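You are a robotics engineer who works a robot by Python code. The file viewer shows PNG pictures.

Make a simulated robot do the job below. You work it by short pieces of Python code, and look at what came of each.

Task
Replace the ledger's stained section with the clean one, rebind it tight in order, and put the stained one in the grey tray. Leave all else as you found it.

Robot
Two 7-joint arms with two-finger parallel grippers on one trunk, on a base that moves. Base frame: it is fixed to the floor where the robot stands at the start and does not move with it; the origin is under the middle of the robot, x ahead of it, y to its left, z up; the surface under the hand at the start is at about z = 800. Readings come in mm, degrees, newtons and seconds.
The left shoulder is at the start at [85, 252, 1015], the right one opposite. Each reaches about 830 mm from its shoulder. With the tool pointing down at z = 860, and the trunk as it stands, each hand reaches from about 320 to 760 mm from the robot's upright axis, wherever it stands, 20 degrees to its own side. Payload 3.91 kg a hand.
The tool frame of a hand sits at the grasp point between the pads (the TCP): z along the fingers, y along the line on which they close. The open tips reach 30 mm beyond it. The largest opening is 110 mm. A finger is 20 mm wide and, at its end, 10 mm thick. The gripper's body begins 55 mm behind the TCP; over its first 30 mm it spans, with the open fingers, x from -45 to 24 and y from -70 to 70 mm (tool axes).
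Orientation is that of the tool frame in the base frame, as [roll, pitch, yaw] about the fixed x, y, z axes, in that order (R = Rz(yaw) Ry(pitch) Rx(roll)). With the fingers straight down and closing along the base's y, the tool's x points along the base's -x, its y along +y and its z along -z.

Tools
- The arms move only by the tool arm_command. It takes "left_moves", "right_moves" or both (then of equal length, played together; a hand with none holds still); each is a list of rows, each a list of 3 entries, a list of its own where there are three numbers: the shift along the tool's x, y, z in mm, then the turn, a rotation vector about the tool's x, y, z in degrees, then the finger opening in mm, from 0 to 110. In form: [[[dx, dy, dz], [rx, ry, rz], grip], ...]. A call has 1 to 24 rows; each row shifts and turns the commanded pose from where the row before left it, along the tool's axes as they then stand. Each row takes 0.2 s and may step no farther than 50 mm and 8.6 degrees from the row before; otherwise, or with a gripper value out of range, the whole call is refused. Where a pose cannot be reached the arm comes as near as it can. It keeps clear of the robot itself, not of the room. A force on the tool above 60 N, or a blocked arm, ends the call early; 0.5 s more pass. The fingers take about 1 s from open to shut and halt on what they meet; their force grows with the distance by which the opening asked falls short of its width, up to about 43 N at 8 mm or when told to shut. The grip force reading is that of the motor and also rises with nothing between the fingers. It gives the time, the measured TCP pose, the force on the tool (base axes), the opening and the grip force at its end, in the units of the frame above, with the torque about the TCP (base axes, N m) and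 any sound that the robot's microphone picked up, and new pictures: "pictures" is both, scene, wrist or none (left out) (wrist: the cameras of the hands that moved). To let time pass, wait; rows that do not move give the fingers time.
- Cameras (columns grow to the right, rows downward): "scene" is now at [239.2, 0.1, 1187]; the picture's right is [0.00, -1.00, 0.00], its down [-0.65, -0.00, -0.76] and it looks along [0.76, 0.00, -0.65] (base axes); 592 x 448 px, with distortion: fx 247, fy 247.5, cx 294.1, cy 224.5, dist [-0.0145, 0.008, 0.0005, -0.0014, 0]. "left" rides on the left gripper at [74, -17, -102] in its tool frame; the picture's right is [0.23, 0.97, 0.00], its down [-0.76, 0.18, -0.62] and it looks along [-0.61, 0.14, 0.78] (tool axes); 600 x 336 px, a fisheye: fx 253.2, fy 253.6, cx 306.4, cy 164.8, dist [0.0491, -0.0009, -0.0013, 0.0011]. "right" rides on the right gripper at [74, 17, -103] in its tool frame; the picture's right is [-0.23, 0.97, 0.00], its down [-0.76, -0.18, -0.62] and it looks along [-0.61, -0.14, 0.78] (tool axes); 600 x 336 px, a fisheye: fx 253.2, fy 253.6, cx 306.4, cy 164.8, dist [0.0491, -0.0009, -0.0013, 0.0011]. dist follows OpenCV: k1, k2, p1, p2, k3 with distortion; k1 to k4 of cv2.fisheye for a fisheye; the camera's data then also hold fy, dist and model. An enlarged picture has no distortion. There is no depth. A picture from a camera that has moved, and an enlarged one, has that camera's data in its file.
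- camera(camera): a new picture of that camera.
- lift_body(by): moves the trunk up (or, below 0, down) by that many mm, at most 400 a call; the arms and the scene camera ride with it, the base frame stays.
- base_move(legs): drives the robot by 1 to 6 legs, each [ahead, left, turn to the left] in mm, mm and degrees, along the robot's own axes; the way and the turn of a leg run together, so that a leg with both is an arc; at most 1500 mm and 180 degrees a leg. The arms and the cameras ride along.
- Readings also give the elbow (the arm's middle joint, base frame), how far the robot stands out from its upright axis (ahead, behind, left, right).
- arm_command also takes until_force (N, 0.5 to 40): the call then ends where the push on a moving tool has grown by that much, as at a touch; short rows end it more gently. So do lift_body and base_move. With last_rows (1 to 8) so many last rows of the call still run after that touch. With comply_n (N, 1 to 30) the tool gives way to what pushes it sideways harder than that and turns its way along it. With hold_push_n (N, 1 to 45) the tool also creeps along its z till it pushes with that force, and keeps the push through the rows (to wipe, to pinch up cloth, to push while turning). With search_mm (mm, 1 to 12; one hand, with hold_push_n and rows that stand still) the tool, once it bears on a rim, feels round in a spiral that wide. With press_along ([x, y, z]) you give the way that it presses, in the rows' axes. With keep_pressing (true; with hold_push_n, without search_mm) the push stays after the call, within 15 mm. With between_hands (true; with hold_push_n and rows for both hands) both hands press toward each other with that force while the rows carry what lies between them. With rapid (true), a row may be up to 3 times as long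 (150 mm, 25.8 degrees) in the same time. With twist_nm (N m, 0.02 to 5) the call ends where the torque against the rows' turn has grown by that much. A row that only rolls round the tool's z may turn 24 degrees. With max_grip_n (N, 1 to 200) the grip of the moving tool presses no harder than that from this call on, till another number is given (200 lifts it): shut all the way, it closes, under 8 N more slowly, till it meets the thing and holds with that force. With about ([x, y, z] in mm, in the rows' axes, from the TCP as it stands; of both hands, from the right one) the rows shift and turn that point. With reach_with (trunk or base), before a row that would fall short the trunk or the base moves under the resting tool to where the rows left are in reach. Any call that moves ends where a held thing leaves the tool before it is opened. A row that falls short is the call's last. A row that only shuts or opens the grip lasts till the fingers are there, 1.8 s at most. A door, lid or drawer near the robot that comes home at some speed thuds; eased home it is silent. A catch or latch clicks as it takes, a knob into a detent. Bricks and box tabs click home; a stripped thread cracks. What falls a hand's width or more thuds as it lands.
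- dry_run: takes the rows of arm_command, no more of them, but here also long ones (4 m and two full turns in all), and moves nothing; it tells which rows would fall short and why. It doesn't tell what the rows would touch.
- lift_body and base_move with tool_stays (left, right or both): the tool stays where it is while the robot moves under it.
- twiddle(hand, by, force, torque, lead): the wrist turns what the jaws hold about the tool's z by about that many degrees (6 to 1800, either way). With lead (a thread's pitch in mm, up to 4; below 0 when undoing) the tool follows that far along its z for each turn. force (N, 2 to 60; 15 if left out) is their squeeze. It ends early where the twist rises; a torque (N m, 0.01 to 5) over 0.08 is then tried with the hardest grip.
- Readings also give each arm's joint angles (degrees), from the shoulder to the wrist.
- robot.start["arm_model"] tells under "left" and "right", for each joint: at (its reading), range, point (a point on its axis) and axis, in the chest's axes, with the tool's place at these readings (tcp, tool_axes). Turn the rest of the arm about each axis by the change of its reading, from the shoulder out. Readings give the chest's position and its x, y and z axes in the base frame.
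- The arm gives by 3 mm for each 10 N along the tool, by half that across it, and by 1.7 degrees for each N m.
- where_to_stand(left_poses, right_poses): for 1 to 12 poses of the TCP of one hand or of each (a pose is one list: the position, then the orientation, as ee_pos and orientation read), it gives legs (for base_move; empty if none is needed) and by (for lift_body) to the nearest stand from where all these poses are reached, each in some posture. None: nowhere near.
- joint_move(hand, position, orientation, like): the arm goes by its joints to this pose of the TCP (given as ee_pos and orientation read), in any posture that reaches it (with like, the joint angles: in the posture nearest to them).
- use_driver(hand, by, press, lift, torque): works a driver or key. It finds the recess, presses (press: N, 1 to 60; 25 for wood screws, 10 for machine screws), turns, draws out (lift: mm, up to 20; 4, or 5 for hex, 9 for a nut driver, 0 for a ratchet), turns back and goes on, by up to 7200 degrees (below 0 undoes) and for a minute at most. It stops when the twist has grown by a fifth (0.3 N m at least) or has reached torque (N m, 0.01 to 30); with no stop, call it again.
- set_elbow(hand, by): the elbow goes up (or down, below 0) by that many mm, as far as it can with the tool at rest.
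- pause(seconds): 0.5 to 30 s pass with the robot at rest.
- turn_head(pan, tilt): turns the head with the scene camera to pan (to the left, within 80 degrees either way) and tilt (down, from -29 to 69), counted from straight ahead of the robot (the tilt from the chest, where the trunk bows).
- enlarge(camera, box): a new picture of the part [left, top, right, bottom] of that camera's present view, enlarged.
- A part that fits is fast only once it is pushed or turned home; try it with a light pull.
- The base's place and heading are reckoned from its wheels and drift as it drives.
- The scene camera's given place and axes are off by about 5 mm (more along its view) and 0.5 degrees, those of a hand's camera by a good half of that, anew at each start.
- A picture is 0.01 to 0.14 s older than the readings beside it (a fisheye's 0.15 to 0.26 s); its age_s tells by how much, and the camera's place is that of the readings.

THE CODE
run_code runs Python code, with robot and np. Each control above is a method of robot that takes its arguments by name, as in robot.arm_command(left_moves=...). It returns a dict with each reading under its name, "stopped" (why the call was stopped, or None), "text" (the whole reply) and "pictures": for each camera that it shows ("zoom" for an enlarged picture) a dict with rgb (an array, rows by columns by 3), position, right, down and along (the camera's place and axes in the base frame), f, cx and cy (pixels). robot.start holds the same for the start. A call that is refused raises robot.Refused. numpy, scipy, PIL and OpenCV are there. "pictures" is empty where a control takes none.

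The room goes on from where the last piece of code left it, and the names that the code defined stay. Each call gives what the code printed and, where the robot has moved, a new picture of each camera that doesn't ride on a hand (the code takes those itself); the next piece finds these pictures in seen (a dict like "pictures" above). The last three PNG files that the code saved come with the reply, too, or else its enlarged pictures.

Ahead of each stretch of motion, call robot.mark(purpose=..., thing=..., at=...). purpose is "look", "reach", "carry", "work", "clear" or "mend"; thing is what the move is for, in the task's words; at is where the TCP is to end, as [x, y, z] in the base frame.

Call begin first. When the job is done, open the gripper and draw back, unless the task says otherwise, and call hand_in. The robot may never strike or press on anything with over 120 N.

Request:
begin()

```text
The code runs in /workdir/runs/start0.
t: 0.0
left_ee_pos: [524.8, 333.6, 1041.7]
left_orientation: [180.0, 0.0, 180.0]
left_wrist_force: [-0.3, -0.6, -0.5]
left_torque: [0.04, 0.03, 0.02]
left_opening: 110.1
left_grip_force: 0.1
left_joint angles: [-1.7, 134.7, 48.5, 89.5, 124.3, -92.1, 31.4]
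left_elbow: [249.7, 472.6, 1200.3]
right_ee_pos: [504.5, -155.3, 1005.0]
right_orientation: [-180.0, 0.1, -180.0]
right_wrist_force: [0.3, -0.7, 0.4]
right_torque: [-0.02, 0.02, -0.01]
right_opening: 109.9
right_grip_force: 0.0
right_joint angles: [131.1, 31.6, -66.9, 97.7, -80.5, 115.2, -110.8]
right_elbow: [378.4, -403.4, 1060.5]
trunk travel left (down, up): [-275.0, 239.0]
robot x, y, heading: [1.4, 1.0, -0.1]
stands out: [575.0, 319.0, 553.0, 479.0]
chest position: [67.8, 0.1, 1027.8]
chest axes: [[0.82, 0.0, -0.5723], [0.0, 1.0, 0.0], [0.5723, 0.0, 0.82]]
head pan, tilt: [0.0, 40.6]
at 0 s; pictures: scene
```

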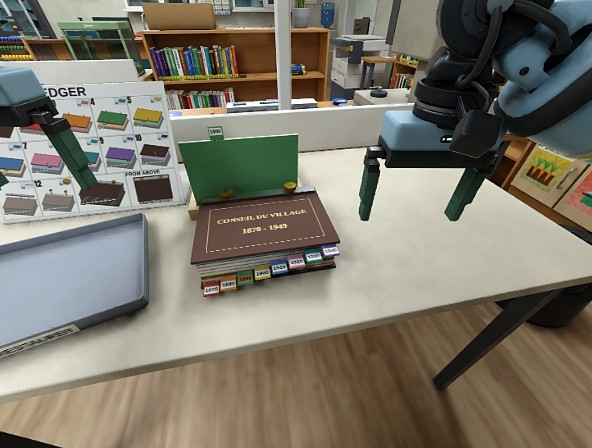

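```python
from PIL import Image
import cv2
def save(p,name):
    Image.fromarray(p['rgb']).save(name)
print(robot.start.keys())
print(robot.start['arm_model'])
for i,b in enumerate([[170,110,360,310],[0,60,200,230],[0,190,200,370]]):
    r=robot.enlarge(camera='scene',box=b)
    p=r['pictures']['zoom']
    print({k:v for k,v in p.items() if k!='rgb'},p['rgb'].shape)
    save(p,f'z{i}.png')
```

```text
dict_keys(['stopped', 'text', 't', 'left_ee_pos', 'left_orientation', 'left_wrist_force', 'left_torque', 'left_opening', 'left_grip_force', 'left_joint angles', 'left_elbow', 'right_ee_pos', 'right_orientation', 'right_wrist_force', 'right_torque', 'right_opening', 'right_grip_force', 'right_joint angles', 'right_elbow', 'trunk travel left (down, up)', 'robot x, y, heading', 'stands out', 'chest position', 'chest axes', 'head pan, tilt', 'pictures', 'arm_model'])
{'left': {'at': [-1.72, 134.66, 48.46, 89.52, 124.33, -92.08, 31.37], 'range': [[-66.0, 170.0], [-23.0, 147.0], [-147.0, 147.0], [2.0, 144.0], [-164.0, 164.0], [-115.0, 115.0], [-172.0, 172.0]], 'point': [[20.0, 182.0, 0.0], [20.0, 252.0, 0.0], [22.1, 323.0, 70.1], [47.4, 472.9, 249.2], [114.6, 443.3, 321.1], [256.4, 334.6, 429.3], [287.9, 334.6, 384.2]], 'axis': [[0.0, -1.0, 0.0], [0.9996, 0.0, -0.0299], [-0.021, -0.7113, -0.7026], [0.734, 0.4661, -0.4939], [-0.6789, 0.5201, -0.5182], [-0.4266, -0.8539, -0.2981], [-0.5725, -0.0002, 0.8199]], 'slides': [False, False, False, False, False, False, False], 'tcp': [365.2, 334.7, 273.5], 'tool_axes': [[-0.8199, -0.0002, -0.5725], [-0.0003, 1.0, 0.0], [0.5725, 0.0002, -0.8199]]}, 'right': {'at': [131.12, 31.61, -66.94, 97.66, -80.51, 115.16, -110.77], 'range': [[-66.0, 170.0], [-23.0, 147.0], [-147.0, 147.0], [2.0, 144.0], [-164.0, 164.0], [-115.0, 115.0], [-172.0, 172.0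]], 'point': [[20.0, -182.0, 0.0], [20.0, -252.0, 0.0], [84.1, -304.3, 55.9], [236.7, -402.9, 204.7], [258.1, -332.2, 276.2], [262.1, -155.4, 387.3], [293.6, -155.4, 342.3]], 'axis': [[0.0, -1.0, 0.0], [0.6576, 0.0, -0.7534], [0.6416, -0.5242, 0.56], [-0.7597, -0.3336, 0.5581], [0.0194, 0.8464, 0.5322], [-0.7663, 0.3545, -0.5359], [0.5731, -0.0002, -0.8195]], 'slides': [False, False, False, False, False, False, False], 'tcp': [371.0, -155.4, 231.6], 'tool_axes': [[-0.8195, -0.0002, -0.5731], [-0.0001, 1.0, -0.0003], [0.5731, -0.0002, -0.8195]]}}
{'position': array([2.392e+02, 1.000e-01, 1.187e+03]), 'right': array([ 8.e-04, -1.e+00,  0.e+00]), 'down': array([-6.506e-01, -5.000e-04, -7.594e-01]), 'along': array([ 7.594e-01,  6.000e-04, -6.506e-01]), 'f': 555.2, 'cx': 361.3, 'cy': 258.1, 'age_s': 0.032} (450, 592, 3)
{'position': array([2.392e+02, 1.000e-01, 1.187e+03]), 'right': array([ 8.e-04, -1.e+00,  0.e+00]), 'down': array([-6.506e-01, -5.000e-04, -7.594e-01]), 'along': array([ 7.594e-01,  6.000e-04, -6.506e-01]), 'f': 651.9, 'cx': 798.0, 'cy': 435.8, 'age_s': 0.032} (450, 592, 3)
{'position': array([2.392e+02, 1.000e-01, 1.187e+03]), 'right': array([ 8.e-04, -1.e+00,  0.e+00]), 'down': array([-6.506e-01, -5.000e-04, -7.594e-01]), 'along': array([ 7.594e-01,  6.000e-04, -6.506e-01]), 'f': 616.9, 'cx': 755.1, 'cy': 86.5, 'age_s': 0.032} (450, 592, 3)
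at 0 s; pictures: z0.png, z1.png, z2.png
```

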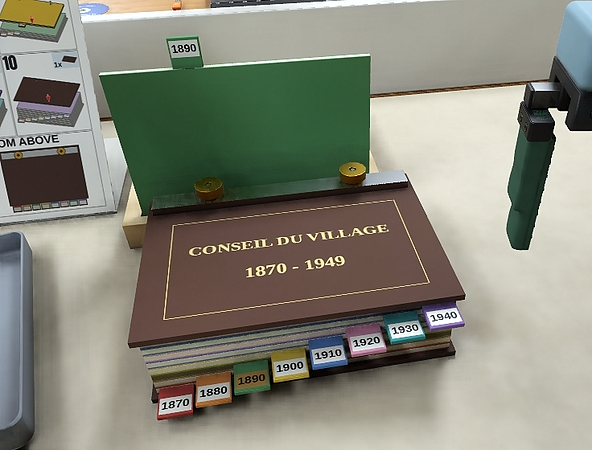

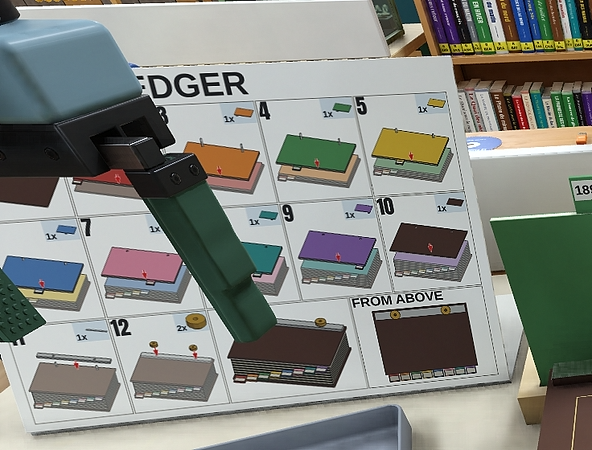

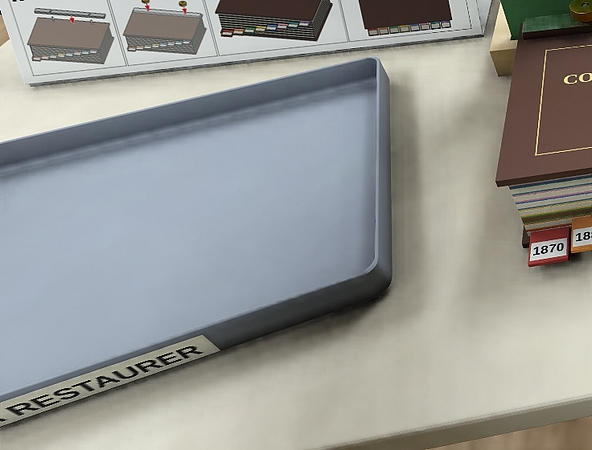

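```python
for i,b in enumerate([[185,225,275,305],[265,215,355,295],[195,170,325,215]]):
    r=robot.enlarge(camera='scene',box=b)
    p=r['pictures']['zoom']
    print({k:v for k,v in p.items() if k!='rgb'},p['rgb'].shape)
    save(p,f'z{i}.png')
```

```text
{'position': array([2.392e+02, 1.000e-01, 1.187e+03]), 'right': array([ 8.e-04, -1.e+00,  0.e+00]), 'down': array([-6.506e-01, -5.000e-04, -7.594e-01]), 'along': array([ 7.594e-01,  6.000e-04, -6.506e-01]), 'f': 1391.6, 'cx': 657.2, 'cy': -2.9, 'age_s': 0.032} (450, 592, 3)
{'position': array([2.392e+02, 1.000e-01, 1.187e+03]), 'right': array([ 8.e-04, -1.e+00,  0.e+00]), 'down': array([-6.506e-01, -5.000e-04, -7.594e-01]), 'along': array([ 7.594e-01,  6.000e-04, -6.506e-01]), 'f': 1390.2, 'cx': 206.0, 'cy': 53.6, 'age_s': 0.032} (450, 592, 3)
{'position': array([2.392e+02, 1.000e-01, 1.187e+03]), 'right': array([ 8.e-04, -1.e+00,  0.e+00]), 'down': array([-6.506e-01, -5.000e-04, -7.594e-01]), 'along': array([ 7.594e-01,  6.000e-04, -6.506e-01]), 'f': 1123.5, 'cx': 451.0, 'cy': 370.5, 'age_s': 0.032} (450, 592, 3)
at 0 s; pictures: z0.png, z1.png, z2.png
```

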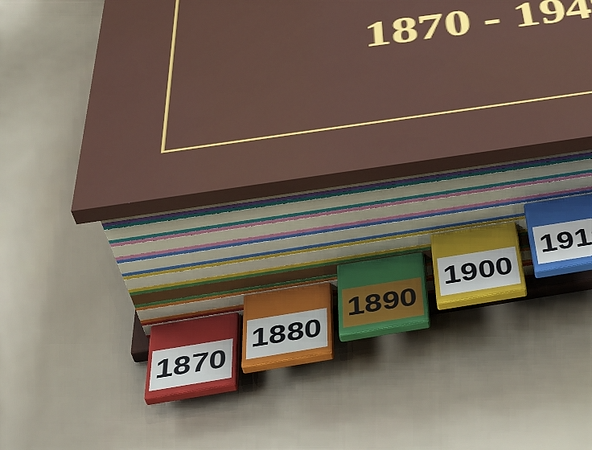

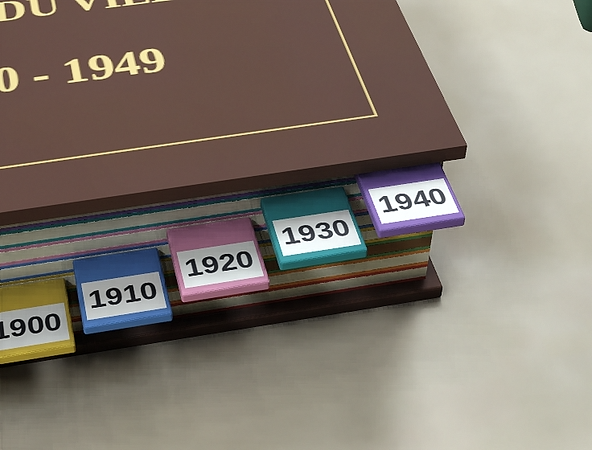

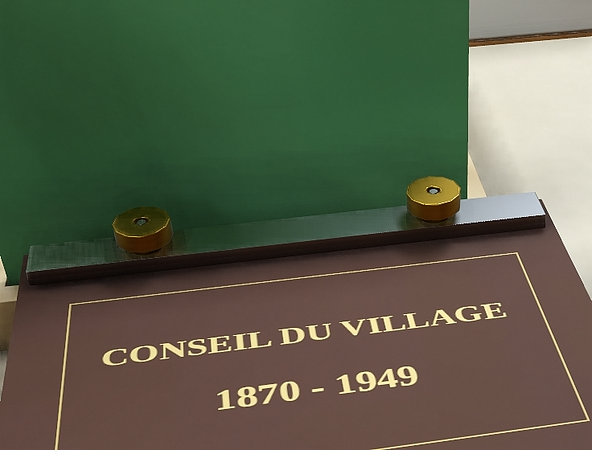

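```python
for c in ['left','right']:
    r=robot.camera(camera=c)
    p=r['pictures'][c]
    print({k:v for k,v in p.items() if k!='rgb'},p['rgb'].shape)
    save(p,f'{c}.png')
```

```text
{'position': array([ 451.1,  318.7, 1144.4]), 'right': array([-2.284e-01,  9.736e-01, -5.000e-04]), 'down': array([0.7604, 0.1787, 0.6243]), 'along': array([ 0.6079,  0.1422, -0.7811]), 'f': 253.2, 'cx': 306.4, 'cy': 164.8, 'fy': 253.6, 'dist': array([ 0.0491, -0.0009, -0.0013,  0.0011]), 'model': 'fisheye', 'age_s': 0.192} (336, 600, 3)
{'position': array([ 431.1, -138.6, 1104.3]), 'right': array([ 2.256e-01,  9.742e-01, -9.000e-04]), 'down': array([ 0.7618, -0.1759,  0.6235]), 'along': array([ 0.6073, -0.1414, -0.7818]), 'f': 253.2, 'cx': 306.4, 'cy': 164.8, 'fy': 253.6, 'dist': array([ 0.0491, -0.0009, -0.0013,  0.0011]), 'model': 'fisheye', 'age_s': 0.202} (336, 600, 3)
at 0 s; pictures: left.png, right.png
```

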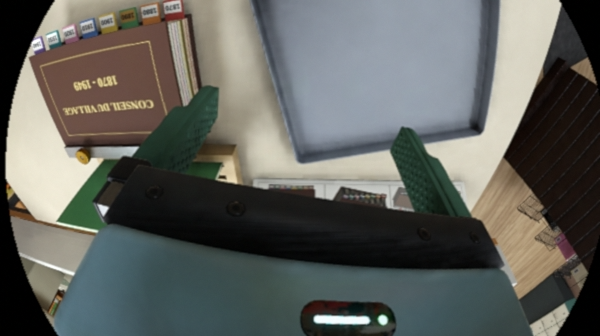

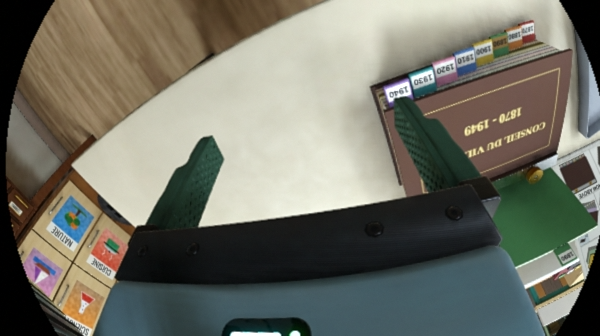

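```python
Z={}
def zoom(cam,box,name,show=True):
    r=robot.enlarge(camera=cam,box=box)
    p=r['pictures']['zoom']; Z[name]=p
    if show: save(p,name+'.png')
    return p
def ray(p,u,v):
    x=(u-p['cx'])/p['f']; y=(v-p['cy'])/p.get('fy',p['f'])
    if 'dist' in p and p.get('dist') is not None:
        K=np.array([[p['f'],0,p['cx']],[0,p.get('fy',p['f']),p['cy']],[0,0,1]])
        pt=np.array([[[u,v]]],float)
        if p.get('model')=='fisheye':
            x,y=cv2.fisheye.undistortPoints(pt,K,np.array(p['dist'],float))[0,0]
        else:
            x,y=cv2.undistortPoints(pt,K,np.array(p['dist'],float))[0,0]
    d=np.array(p['along'])+x*np.array(p['right'])+y*np.array(p['down'])
    return np.array(p['position'],float),d/np.linalg.norm(d)
def onz(p,u,v,z):
    o,d=ray(p,u,v); return o+d*(z-o[2])/d[2]
def tri(*obs):
    A=np.zeros((3,3));b=np.zeros(3);rs=[]
    for p,u,v in obs:
        o,d=ray(p,u,v);M=np.eye(3)-np.outer(d,d);A+=M;b+=M@o;rs.append((o,M))
    X=np.linalg.solve(A,b)
    return X,[round(float(np.linalg.norm(M@(X-o))),1) for o,M in rs]
def proj(p,X):
    d=np.array(X,float)-np.array(p['position'])
    c=np.array([d@p['right'],d@p['down'],d@p['along']])
    if 'dist' in p and p.get('dist') is not None:
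        K=np.array([[p['f'],0,p['cx']],[0,p.get('fy',p['f']),p['cy']],[0,0,1]])
        if p.get('model')=='fisheye':
            return cv2.fisheye.projectPoints(c.reshape(1,1,3),np.zeros(3),np.zeros(3),K,np.array(p['dist'],float))[0][0,0]
        return cv2.projectPoints(c.reshape(1,1,3),np.zeros(3),np.zeros(3),K,np.array(p['dist'],float))[0][0,0]
    return np.array([p['cx']+p['f']*c[0]/c[2],p['cy']+p['f']*c[1]/c[2]])
np.set_printoptions(precision=1,suppress=True)
zoom('left',[20,0,260,200],'L0')
zoom('right',[360,10,590,200],'R0')
zoom('scene',[170,110,360,310],'S0')
for k in Z: print(k,{a:b for a,b in Z[k].items() if a!='rgb'},Z[k]['rgb'].shape)
```

```text
L0 {'position': array([ 451.1,  318.7, 1144.4]), 'right': array([-0.2,  1. , -0. ]), 'down': array([0.8, 0.2, 0.6]), 'along': array([ 0.6,  0.1, -0.8]), 'f': 253.0, 'cx': 542.3, 'cy': 542.3, 'age_s': 0.192} (600, 600, 3)
R0 {'position': array([ 431.1, -138.6, 1104.3]), 'right': array([ 0.2,  1. , -0. ]), 'down': array([ 0.8, -0.2,  0.6]), 'along': array([ 0.6, -0.1, -0.8]), 'f': 253.2, 'cx': 56.7, 'cy': 542.9, 'age_s': 0.202} (600, 600, 3)
S0 {'position': array([ 239.2,    0.1, 1187. ]), 'right': array([ 0., -1.,  0.]), 'down': array([-0.7, -0. , -0.8]), 'along': array([ 0.8,  0. , -0.7]), 'f': 555.2, 'cx': 361.3, 'cy': 258.1, 'age_s': 0.032} (450, 592, 3)
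at 0 s; pictures: L0.png, R0.png, S0.png
```

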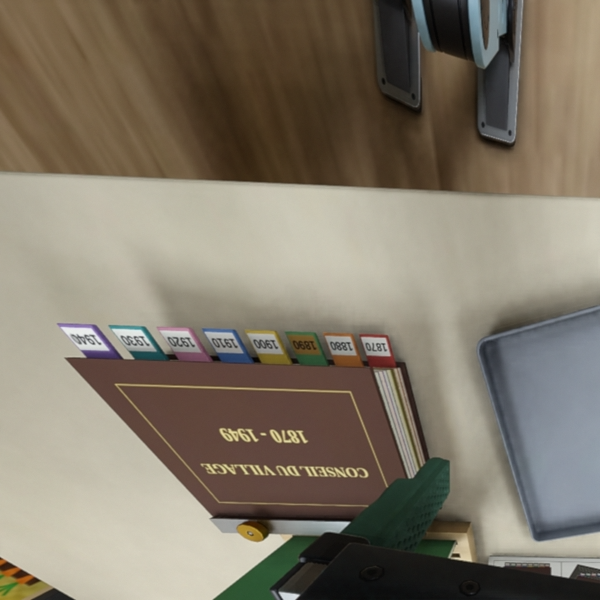

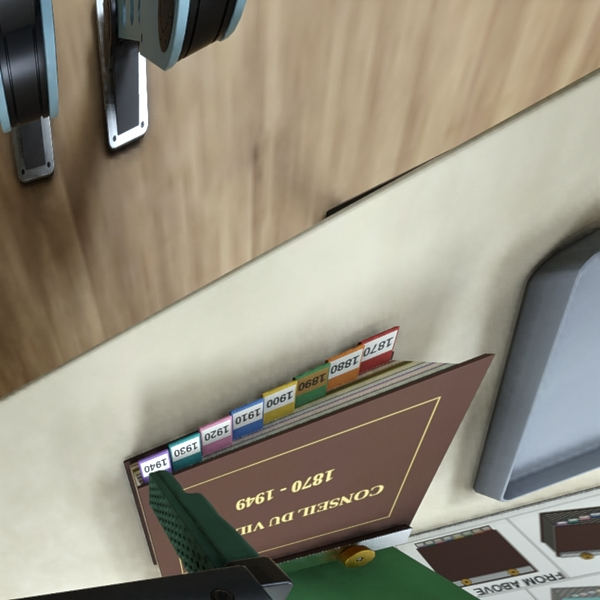

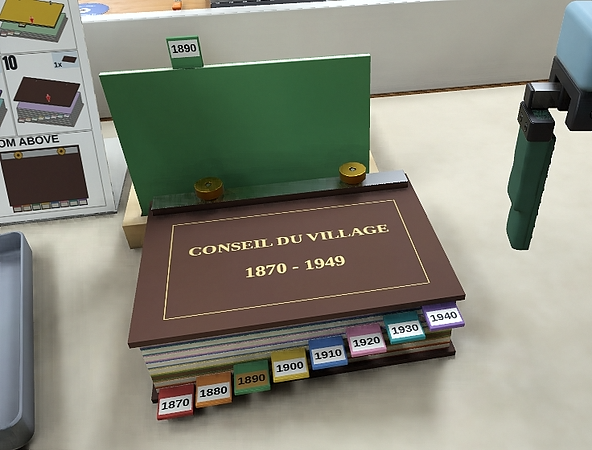

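```python
S0,L0,R0=Z['S0'],Z['L0'],Z['R0']
pts={
'cov FL':[(S0,128,343),(L0,369,367),(R0,493,354)],
'cov FR':[(S0,466,294),(L0,65,358)],
'gold FL':[(S0,164,319),(L0,352,391),(R0,441,397)],
'gold FR':[(S0,429,282),(L0,115,384)],
'gold BR':[(S0,393,199),(L0,218,502)],
'nutL':[(S0,208,184),(R0,360,557)],
'nutR':[(S0,352,168),(L0,251,532)],
't1870 FL':[(S0,157,417),(L0,388,335),(R0,398,326)],
't1940 FR':[(S0,465,322),(L0,57,323)],
}
for k,o in pts.items(): print(k,*tri(*o))
```

```text
cov FL [508.1 172.2 872.2] [1.4, 3.7, 2.6]
cov FR [558.7 -83.4 873.6] [1.4, 1.4]
gold FL [531.8 152.7 872.5] [1.6, 4.2, 2.7]
gold FR [571.6 -54.8 874.7] [1.3, 1.3]
gold BR [691.5 -30.5 874.7] [1.1, 1.1]
nutL [690.5 147.8 893.7] [0.3, 0.3]
nutR [714.5  10.3 894.6] [2.3, 2.3]
t1870 FL [487.5 161.2 806.8] [2.2, 4.1, 2.2]
t1940 FR [534.2 -79.8 866.2] [2.0, 2.0]
at 0 s; pictures: none, as the robot has not moved
```

```python
Sc=robot.camera(camera='scene')['pictures']['scene']
print({k:v for k,v in Sc.items() if k!='rgb'})
big=cv2.resize(Sc['rgb'],None,fx=2,fy=2,interpolation=cv2.INTER_CUBIC); Image.fromarray(big).save('big.png')
zoom('scene',[85,90,180,170],'I0')
zoom('scene',[0,150,100,225],'I1')
```

```text
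{'position': array([ 239.2,    0.1, 1187. ]), 'right': array([ 0., -1.,  0.]), 'down': array([-0.7, -0. , -0.8]), 'along': array([ 0.8,  0. , -0.7]), 'f': 247.0, 'cx': 294.1, 'cy': 224.5, 'fy': 247.5, 'dist': array([-0.,  0.,  0., -0.,  0.]), 'model': 'radial', 'age_s': 0.032}
at 0 s; pictures: big.png, I0.png, I1.png
```

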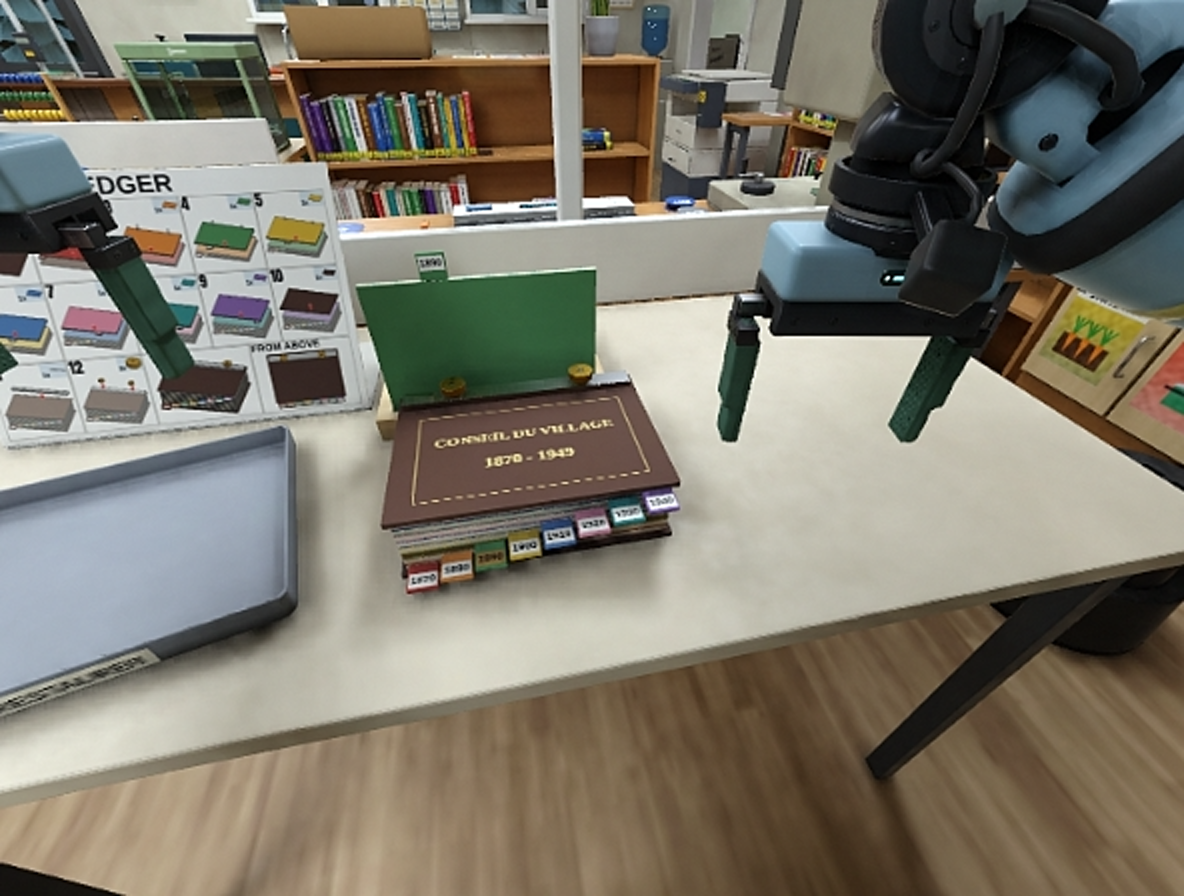

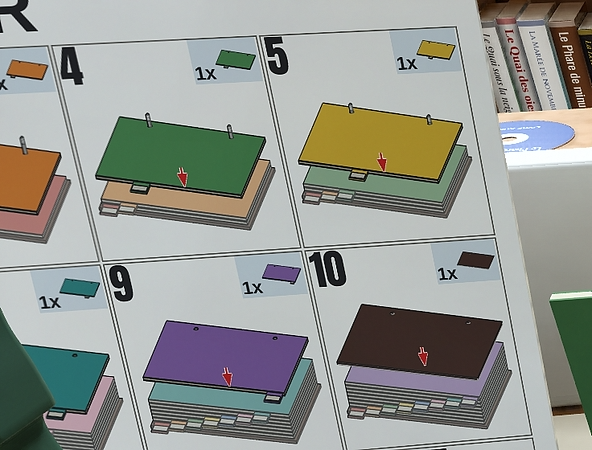

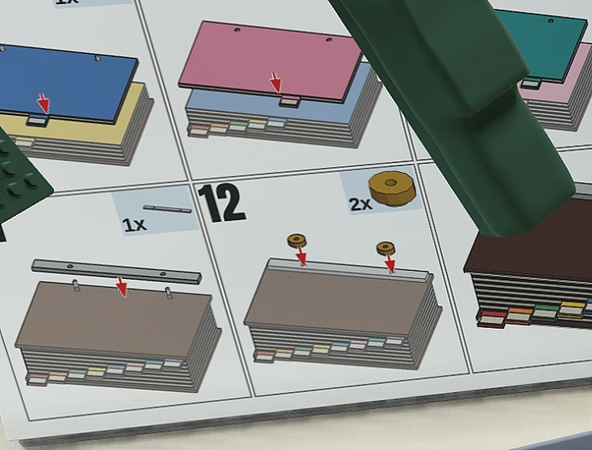

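```python
for k,(u,v) in {'edge L':(0,795),'edge M':(600,672),'edge R':(1184,550),'right side':(1000,375),'right side2':(1184,480),'back':(600,305),'back2':(730,293),'stand FL bottom':(381,439),'sheet BR':(375,409)}.items():
    print(k,onz(Sc,u/2,v/2,800))
print('tray corner FR', tri((Sc,297/2,600/2),(L0,481,338)))
print('tray corner BR', tri((Sc,290/2,428/2),(L0,532,541)))
print('green TL', onz(S0,100,73,960),onz(S0,100,73,980))
print('tab', onz(S0,183,38,990))
print('tab', tri((S0,184,48),(robot.camera(camera='right')['pictures']['right'],566,260)))
zoom('right',[480,160,599,290],'R1')
zoom('left',[40,110,250,240],'L1')
zoom('scene',[170,115,250,225],'S1')
```

```text
edge L [339.9 388.5 800. ]
edge M [420.6  -9.2 800. ]
edge R [ 540.4 -583.7  800. ]
right side [ 859.3 -607.6  800. ]
right side2 [ 638.3 -674.4  800. ]
back [1094.7  -20.9  800. ]
back2 [1149.7 -271.1  800. ]
stand FL bottom [709.7 256.2 800. ]
sheet BR [772.5 284.3 800. ]
tray corner FR (array([469.6, 253.3, 813.9]), [7.1, 7.1])
tray corner BR (array([706.7, 360.6, 818.8]), [0.8, 0.8])
green TL [796.6 269.4 960. ] [747.5 245.6 980. ]
tab [812.4 181.5 990. ]
tab (array([ 755.7,  163.8, 1004.1]), [3.5, 3.5])
at 0 s; pictures: R1.png, L1.png, S1.png
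```

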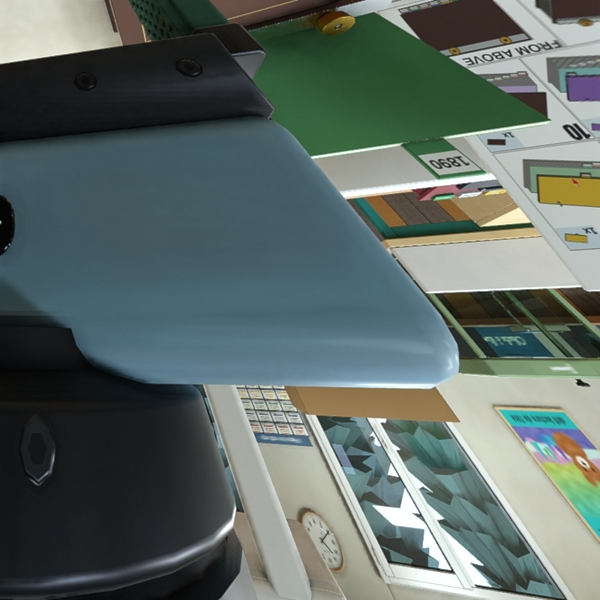

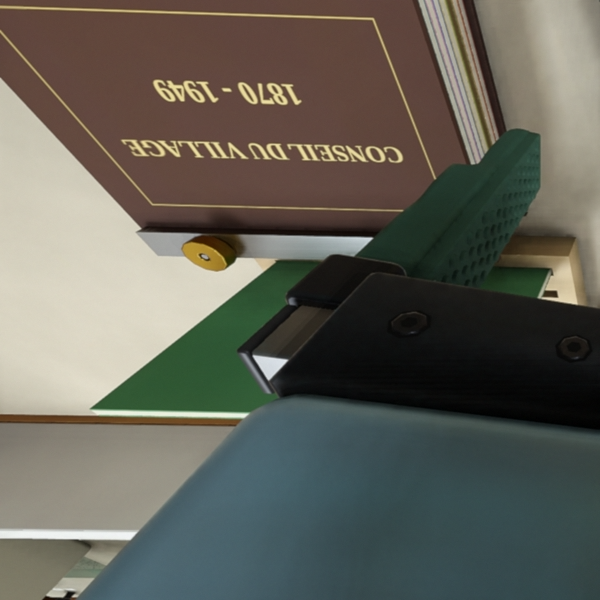

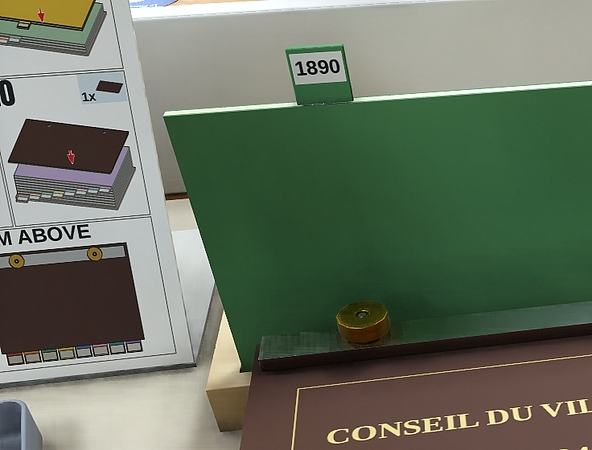

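```python
import time
from scipy.spatial.transform import Rotation as Rot
def Rm(rpy): return Rot.from_euler('xyz',rpy,degrees=True).as_matrix()
G=zoom('scene',[345,90,525,230],'G',False)
im=G['rgb'].copy()
P=np.array(robot.start['right_ee_pos']);R=Rm(robot.start['right_orientation'])
for x in (24,):
  for y in (-70,-60,-55,55,60,70):
    for z in (-55,-85):
        q=proj(G,P+R@np.array([x,y,z]));cv2.circle(im,tuple(int(round(a)) for a in q),2,(255,0,0),-1)
for y in (-65,-55,55,65):
    for x in (-10,10):
        q=proj(G,P+R@np.array([x,y,30]));cv2.circle(im,tuple(int(round(a)) for a in q),2,(255,255,0),-1)
Image.fromarray(cv2.resize(im,None,fx=2,fy=2,interpolation=cv2.INTER_CUBIC)).save('G.png')
S1,R1,L1=Z['S1'],Z['R1'],Z['L1']
print('green TL',tri((S1,164,115),(R1,549,120)))
print('tab TL',tri((S1,286,48),(R1,489,171)))
print('tab TR',tri((S1,343,45),(R1,437,176)))
print('green TR',tri((S0,371,57),(L1,92,409)))
print('nutL',tri((S1,362,314),(R1,339,26)))
print('nutR',tri((S0,352,168),(L1,204,257)))
```

```text
green TL (array([733.4, 239.7, 985.1]), [0.8, 0.8])
tab TL (array([ 743.1,  174.2, 1014.4]), [0.4, 0.4])
tab TR (array([ 753.9,  149.1, 1012.1]), [0.3, 0.3])
green TR (array([777.3,  -8.9, 983.9]), [0.0, 0.0])
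nutL (array([692.4, 148.1, 893.6]), [0.8, 0.8])
nutR (array([715.1,  10. , 895.5]), [1.2, 1.2])
at 0 s; pictures: G.png
```

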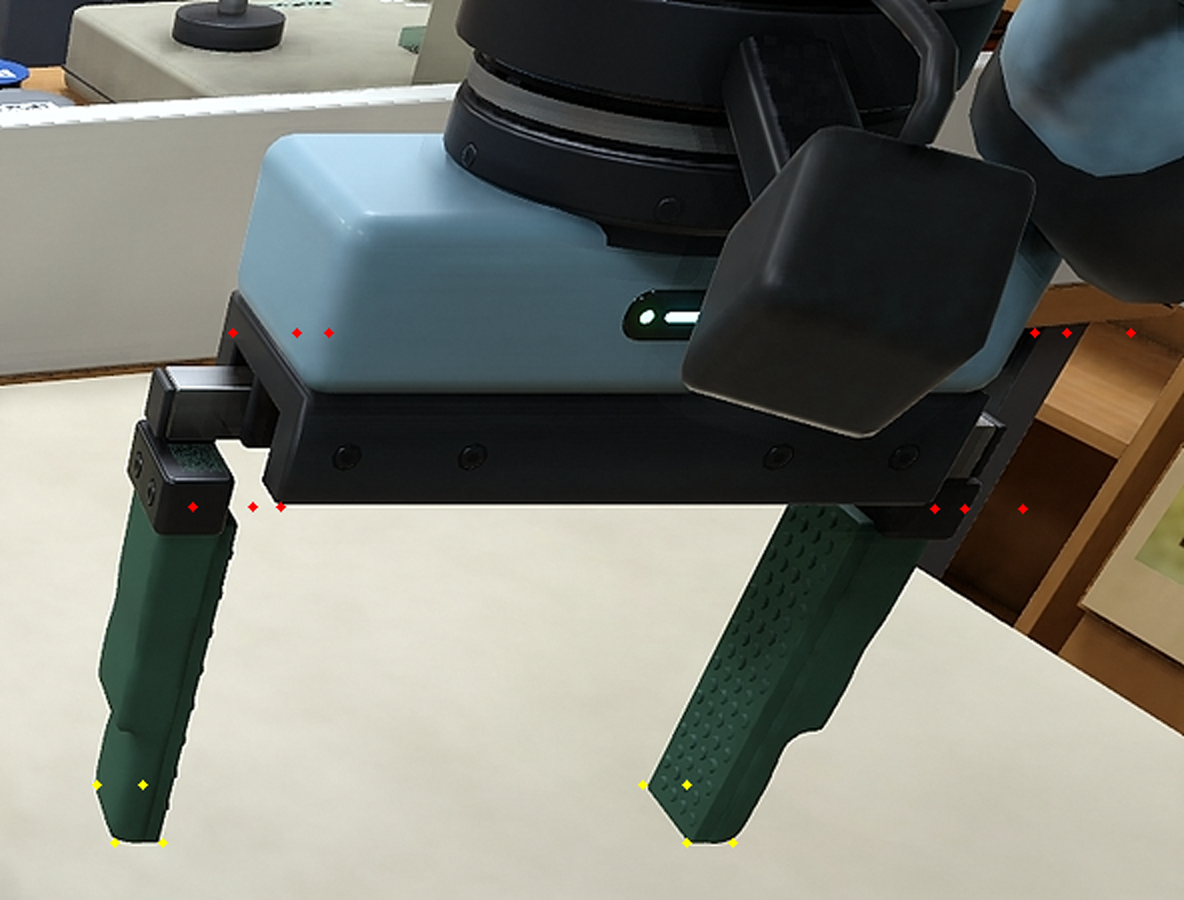

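```python
zoom('scene',[180,235,260,300],'A')
zoom('scene',[275,225,355,290],'B')
zoom('scene',[270,170,330,215],'C')
```

```text
at 0 s; pictures: A.png, B.png, C.png
```

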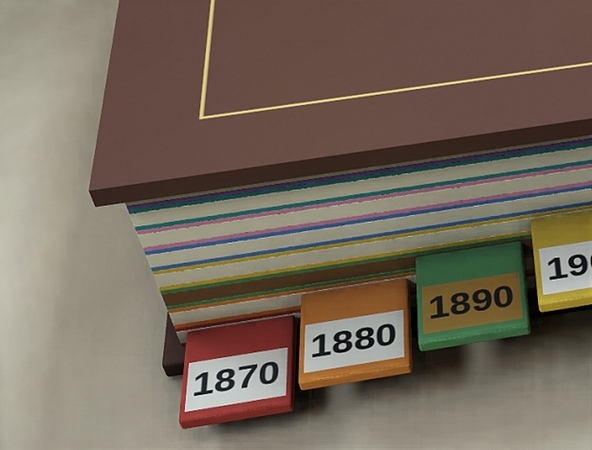

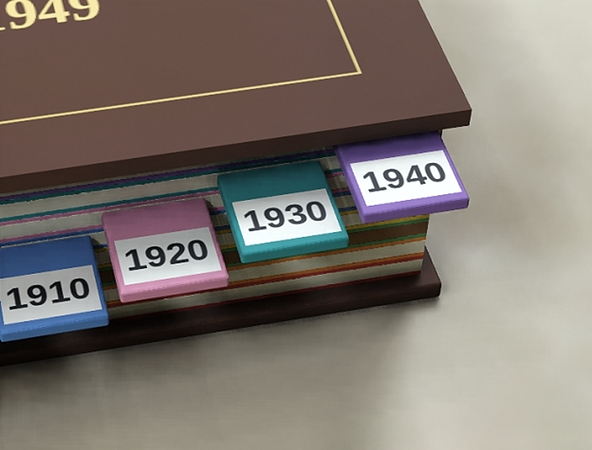

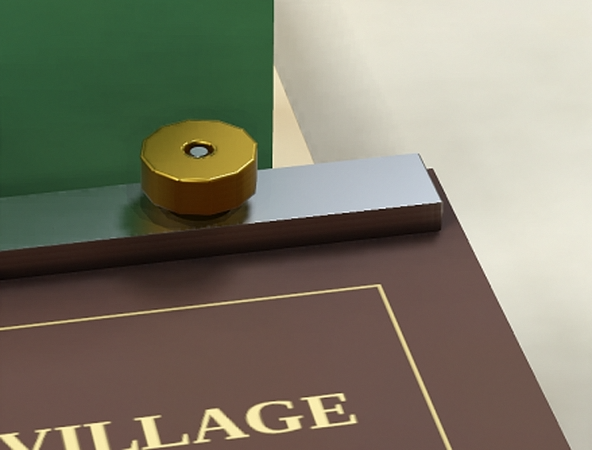

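```python
A,B,C=Z['A'],Z['B'],Z['C']
zc=874
FL=onz(A,89.5,190,zc);FR=onz(B,471,109,zc);BR=onz(C,433,168,zc)
yaw=np.degrees(np.arctan2(FR[0]-FL[0],FL[1]-FR[1]));print(FL,FR,BR,yaw,np.linalg.norm(FL-FR),np.linalg.norm(BR-FR))
TH=11.4
U=np.array([np.cos(np.radians(TH)),np.sin(np.radians(TH)),0]);V=np.array([-U[1],U[0],0]);W=np.array([0,0,1.])
def uv(X): return np.array([X@U,X@V,X[2]])
def xyz(u,v,z): return u*U+v*V+z*W
def onu(p,a,b,u):
    o,d=ray(p,a,b); return o+d*(u-o@U)/(d@U)
print('cover',uv(FL),uv(FR),uv(BR))
print('cover lower edge',uv(onu(A,93,206,uv(FL)[0])),uv(onu(B,470,125,uv(FR)[0])))
print('back cover',uv(onu(A,163,363,uv(FL)[0])),uv(onu(A,165,376,uv(FL)[0])),uv(onu(B,440,282,uv(FR)[0])),uv(onu(B,439,296,uv(FR)[0])))
for u0 in (536,538):
  print('pages',[uv(onu(A,a,b,u0)) for a,b in [(128,208),(137,229),(144,248),(150,267),(158,287),(166,306),(173,325),(179,341)]])
  print('tab roots',uv(onu(A,186,331,u0)),uv(onu(A,294,315,u0)),uv(onu(A,301,293,u0)),uv(onu(A,408,278,u0)),uv(onu(A,415,257,u0)),uv(onu(A,521,242,u0)),uv(onu(B,102,212,u0)),uv(onu(B,207,197,u0)),uv(onu(B,218,175,u0)))
print('bar',uv(onz(C,443,202,880)),uv(onz(C,420,154,880)),uv(onu(C,441,229,uv(onz(C,443,202,880))[0])))
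for z in (892,894,896,898): print('nut',z,uv(onz(C,199,148,z)),uv(onz(C,140,151,z)),uv(onz(C,258,146,z)),uv(onz(Z['S1'],362,314,z)))
print('edge',uv(np.array([339.9,388.5,800])),uv(np.array([420.6,-9.2,800])),uv(np.array([540.4,-583.7,800])))
for X in [(733.4,239.7,985.1),(743.1,174.2,1014.4),(753.9,149.1,1012.1),(777.3,-8.9,983.9),(469.6,253.3,813.9),(706.7,360.6,818.8),(709.7,256.2,800),(859.3,-607.6,800),(638.3,-674.4,800)]: print(uv(np.array(X)))
```

```text
[508.3 172.  874. ] [559.5 -83.3 874. ] [742.2 -46.6 874. ] 11.341015206965919 260.443147584407 186.3717958114012
cover [532.2  68.2 874. ] [ 532.  -192.3  874. ] [ 718.3 -192.4  874. ]
cover lower edge [532.2  68.9 868.3] [ 532.  -192.8  868. ]
back cover [532.2  67.8 804.4] [532.2  68.6 798.8] [ 532.  -191.8  804.7] [ 532.  -192.2  798.4]
pages [array([536. ,  62.8, 861.8]), array([536. ,  62.6, 853.8]), array([536. ,  62.7, 846.4]), array([536. ,  63.1, 838.9]), array([536. ,  63.1, 830.8]), array([536. ,  63. , 822.8]), array([536. ,  63.1, 814.7]), array([536. ,  63.2, 807.8])]
tab roots [536.   60.5 811.4] [536.   32.8 811. ] [536.   29.3 819.6] [536.    1.6 818.9] [536.   -1.4 827. ] [536.  -29.2 826.4] [536.  -94.7 851.1] [ 536.  -123.1  850.9] [ 536.  -125.8  858.7]
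pages [array([538. ,  63.5, 859.6]), array([538. ,  63.3, 851.5]), array([538. ,  63.5, 844.1]), array([538. ,  63.8, 836.6]), array([538. ,  63.8, 828.4]), array([538. ,  63.7, 820.4]), array([538. ,  63.8, 812.3]), array([538. ,  63.9, 805.2])]
tab roots [538.   61.3 808.9] [538.   33.3 808.5] [538.   29.8 817.1] [538.    1.9 816.4] [538.   -1.1 824.6] [538.  -29.1 824. ] [538.  -95.1 848.9] [ 538.  -123.6  848.6] [ 538.  -126.4  856.5]
bar [ 694.4 -188.1  880. ] [ 715.7 -188.2  880. ] [ 694.4 -188.   872.6]
nut 892 [ 709.4 -133.6  892. ] [ 710.8 -120.1  892. ] [ 707.6 -147.1  892. ] [708.9   8.5 892. ]
nut 894 [ 706.2 -133.   894. ] [ 707.5 -119.6  894. ] [ 704.4 -146.4  894. ] [705.7   8.1 894. ]
nut 896 [ 703.  -132.4  896. ] [ 704.3 -119.1  896. ] [ 701.2 -145.7  896. ] [702.5   7.7 896. ]
nut 898 [ 699.7 -131.9  898. ] [ 701.1 -118.6  898. ] [ 698. -145.  898.] [699.2   7.3 898. ]
edge [410.  313.7 800. ] [410.5 -92.2 800. ] [ 414.4 -679.   800. ]
[766.3  90.  985.1]
[ 762.9   23.9 1014.4]
[ 768.5   -2.9 1012.1]
[ 760.2 -162.4  983.9]
[510.4 155.5 813.9]
[764.  213.8 818.8]
[746.3 110.9 800. ]
[ 722.3 -765.5  800. ]
[ 492.4 -787.3  800. ]
at 0 s; pictures: none, as the robot has not moved
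```

```python
from scipy.optimize import least_squares
AM=robot.start['arm_model']
def fk(hand,q,chestp,chestR,allpts=False):
    m=AM[hand];Rr=np.eye(3);t=np.zeros(3);pts=[]
    for i in range(7):
        a=np.array(m['axis'][i]);a=a/np.linalg.norm(a);p=np.array(m['point'][i])
        pts.append(chestp+chestR@(Rr@p+t))
        Ri=Rot.from_rotvec(a*np.radians(q[i]-m['at'][i])).as_matrix()
        t=t+Rr@(p-Ri@p);Rr=Rr@Ri
    P=chestp+chestR@(Rr@np.array(m['tcp'])+t);R=chestR@Rr@np.array(m['tool_axes']).T
    return (P,R,pts) if allpts else (P,R)
cp=np.array(robot.start['chest position']);cR=np.array(robot.start['chest axes']).T
for h in ('left','right'):
    P,R,pts=fk(h,AM[h]['at'],cp,cR,True);print(P,R,np.array(pts))
def rpy(R): return [float(a) for a in Rot.from_matrix(R).as_euler('xyz',degrees=True)]
def frame(z,x):
    z=np.array(z,float);z/=np.linalg.norm(z);x=np.array(x,float);x=x-z*(x@z);x/=np.linalg.norm(x)
    return np.column_stack([x,np.cross(z,x),z])
HRl=frame(U,V)   # level, camera to the left
HRr=frame(U,-V)  # level, camera to the right
DOWN=frame(-W,-U)
def pose(p,R): return [float(a) for a in p]+rpy(R)
for nm,H in (('camL',HRl),('camR',HRr)):
    r=robot.where_to_stand(right_poses=[pose(xyz(455,-171,864),H),pose(xyz(455,-46,832),H),pose(xyz(455,-46,905),H),pose(xyz(380,-500,810),H),pose(xyz(380,-370,845),H),pose(xyz(659,8,915),DOWN)])
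    print('right',nm,r['text'])
    r=robot.where_to_stand(left_poses=[pose(xyz(455,-15,824),H),pose(xyz(455,-15,905),H),pose(xyz(530,320,880),H),pose(xyz(765,10,1020),DOWN)])
    print('left',nm,r['text'])
```

```text
[ 523.8  334.8 1043.1] [[-1. -0.  0.]
 [-0.  1.  0.]
 [-0.  0. -1.]] [[  84.2  182.1 1016.4]
 [  84.2  252.1 1016.4]
 [ 126.   323.1 1072.6]
 [ 249.3  473.  1205. ]
 [ 345.5  443.4 1225.5]
 [ 523.7  334.7 1233.1]
 [ 523.8  334.7 1178.1]]
[ 504.6 -155.3 1005.4] [[-1. -0.  0.]
 [-0.  1. -0.]
 [-0. -0. -1.]] [[  84.2 -181.9 1016.4]
 [  84.2 -251.9 1016.4]
 [ 168.8 -304.2 1025.5]
 [ 379.  -402.8 1060.2]
 [ 437.5 -332.1 1106.6]
 [ 504.4 -155.3 1195.4]
 [ 504.5 -155.3 1140.5]]
right camL legs: [[0.0, 150.0, 0.0], [0.0, 0.0, 15.0]]
by: 100.0
left camL legs: [[150.0, 0.0, 0.0]]
by: 100.0
right camR legs: [[150.0, 75.0, 0.0]]
by: 100.0
left camR legs: [[150.0, -150.0, 0.0], [0.0, 0.0, -15.0]]
by: 200.0
at 0 s; pictures: scene
```

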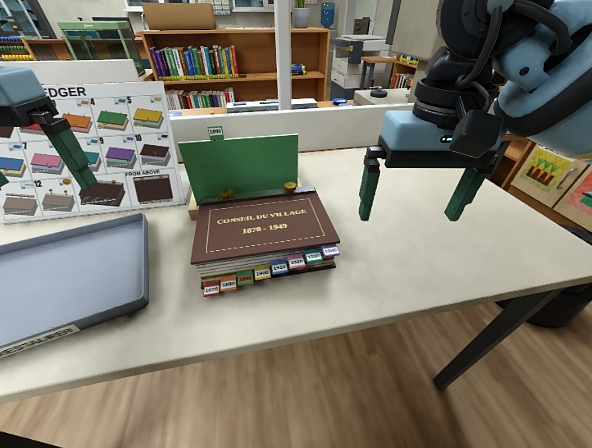

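```python
def rel(P0,R0,P1,R1):
    return [[float(a) for a in R0.T@(P1-P0)],[float(a) for a in np.degrees(Rot.from_matrix(R0.T@R1).as_rotvec())]]
state={h:(np.array(robot.start[h+'_ee_pos']),Rm(robot.start[h+'_orientation'])) for h in ('left','right')}
def Rz(a): return Rot.from_euler('z',a,degrees=True).as_matrix()
def dry(hand,wps,base=(0,0,0),dz=0,start=None):
    # waypoints in world; emulate a stand at base=(x,y,heading)
    P0,R0=start or state[hand];rows=[]
    Tb=Rz(base[2]);b=np.array([base[0],base[1],dz])
    for P,R in wps:
        P=Tb.T@(np.array(P)-b);R=Tb.T@R
        rows.append(rel(P0,R0,P,R)+[30]);P0,R0=P,R
    return robot.dry_run(**{hand+'_moves':rows})
r=dry('right',[(xyz(455,-171,950),HRl),(xyz(455,-171,864),HRl),(xyz(455,-46,832),HRl),(xyz(380,-500,810),HRl)]);print(r)
r=dry('right',[(xyz(455,-171,950),HRr),(xyz(455,-171,864),HRr),(xyz(455,-46,832),HRr),(xyz(380,-500,810),HRr)]);print(r['text'])
r=dry('left',[(xyz(455,100,950),HRl),(xyz(455,-15,905),HRl),(xyz(455,-15,824),HRl)]);print(r['text'])
r=dry('left',[(xyz(455,100,950),HRr),(xyz(455,-15,905),HRr),(xyz(455,-15,824),HRr)]);print(r['text'])
r=dry('left',[(xyz(765,10,1020),DOWN@Rz(90))]);print(r['text'])
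r=dry('right',[(xyz(659,8,915),DOWN)]);print(r['text'])
r=dry('right',[(xyz(659,-132,915),DOWN)]);print(r['text'])
r=dry('left',[(xyz(659,8,915),DOWN)]);print(r['text'])
```

```text
{'stopped': None, 'text': 'right hand would fall short: row 1, 2, 3, 4 (row 1: joint 4 at its end (1 is at the shoulder); short by 26.0 mm and 29.0 degrees; another posture of the arm reaches the last pose; with reach_with the robot looks for a place from which the rows are in reach)', 'right hand would fall short': 'row 1, 2, 3, 4 (row 1: joint 4 at its end (1 is at the shoulder); short by 26.0 mm and 29.0 degrees; another posture of the arm reaches the last pose; with reach_with the robot looks for a place from which the rows are in reach)', 'pictures': {}}
right hand would fall short: row 2, 3, 4 (row 2: joint 1, 3, 4, 5 at its end (1 is at the shoulder); short by 65.0 mm and 1.0 degrees; another posture of the arm reaches the last pose; with reach_with the robot looks for a place from which the rows are in reach)
left hand would fall short: row 1, 2, 3 (row 1: joint 4 at its end (1 is at the shoulder); short by 71.0 mm and 40.0 degrees; another posture of the arm reaches the last pose; with reach_with the robot looks for a place from which the rows are in reach)
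left hand would fall short: row 1, 2, 3 (row 1: joint 4 at its end (1 is at the shoulder); short by 89.0 mm and 57.0 degrees; another posture of the arm reaches the last pose; with reach_with the robot looks for a place from which the rows are in reach)
left hand would fall short: row 1 (row 1: joint 2 at its end (1 is at the shoulder); short by 171.0 mm and 47.0 degrees; no clear posture reaches the last pose from here; it does with the base 200.0 mm ahead and 0.0 to the left; with reach_with the robot looks for a place from which the rows are in reach)
right hand would fall short: row 1 (row 1: the arm would meet the robot's body; short by 88.0 mm and 3.0 degrees; no clear posture reaches the last pose from here; it does with the base 71.0 mm ahead and 71.0 to the left; with reach_with the robot looks for a place from which the rows are in reach)
right hand would fall short: row 1 (row 1: the arm is stretched; short by 9.0 mm and 0.0 degrees; no clear posture reaches the last pose from here; it does with the base 100.0 mm ahead and 0.0 to the left; it does with the tool turned by [3.0, -15.0, 0.0] degrees about the base axes; with reach_with the robot looks for a place from which the rows are in reach)
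left hand would fall short: row 1 (row 1: joint 2 at its end (1 is at the shoulder); short by 99.0 mm and 4.0 degrees; another posture of the arm reaches the last pose; with reach_with the robot looks for a place from which the rows are in reach)
at 0 s; pictures: scene
```

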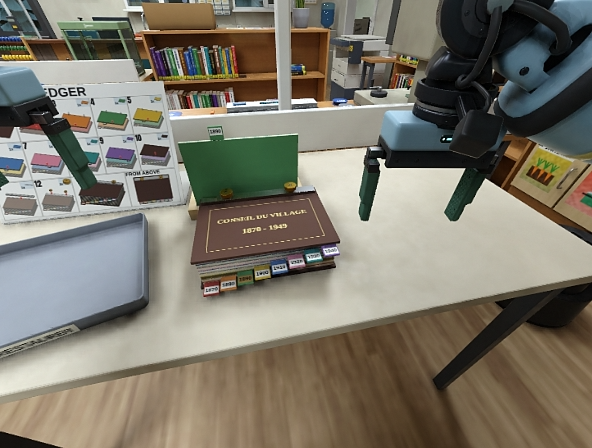

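```python
for nr,Hr in (('camL',HRl),('camR',HRr)):
  for nl,Hl in (('camL',HRl),('camR',HRr)):
    Vl=Rot.from_rotvec(V*np.pi/2).as_matrix()@Hl
    r=robot.where_to_stand(right_poses=[pose(xyz(455,-171,864),Hr),pose(xyz(455,-171,910),Hr),pose(xyz(455,-46,832),Hr),pose(xyz(455,-46,905),Hr),pose(xyz(380,-500,810),Hr),pose(xyz(380,-370,845),Hr),pose(xyz(659,8,915),DOWN),pose(xyz(659,-132,915),DOWN)],
      left_poses=[pose(xyz(455,-15,824),Hl),pose(xyz(455,-15,905),Hl),pose(xyz(500,360,880),Hl),pose(xyz(765,10,1020),Vl),pose(xyz(765,10,1055),Vl)])
    print(nr,nl,r['text'].replace('\n',' '))
def ik(hand,P,R,cp,cR,q0,w=0.0):
    lo,hi=np.array(AM[hand]['range']).T
    def f(q):
        p,r=fk(hand,q,cp,cR)
        return np.r_[p-P,200*Rot.from_matrix(R.T@r).as_rotvec(),w*(q-q0)]
    s=least_squares(f,np.clip(q0,lo+1e-3,hi-1e-3),bounds=(lo,hi))
    return s.x,np.linalg.norm(s.fun[:6])
for q4 in (2,30,60,90,120,144):
    q=np.array(AM['right']['at']);q[3]=q4
    P,R,pts=fk('right',q,cp,cR,True);print(q4,np.linalg.norm(pts[5]-pts[1]))
```

```text
camL camL legs: None by: None
camL camR legs: None by: None
camR camL legs: [[150.0, 75.0, 0.0]] by: 200.0
camR camR legs: None by: None
2 640.8484874113407
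30 633.663633272927
60 584.3213384530965
90 495.25564537918166
120 372.60145136320835
144 255.99911548312159
at 0 s; pictures: scene
```

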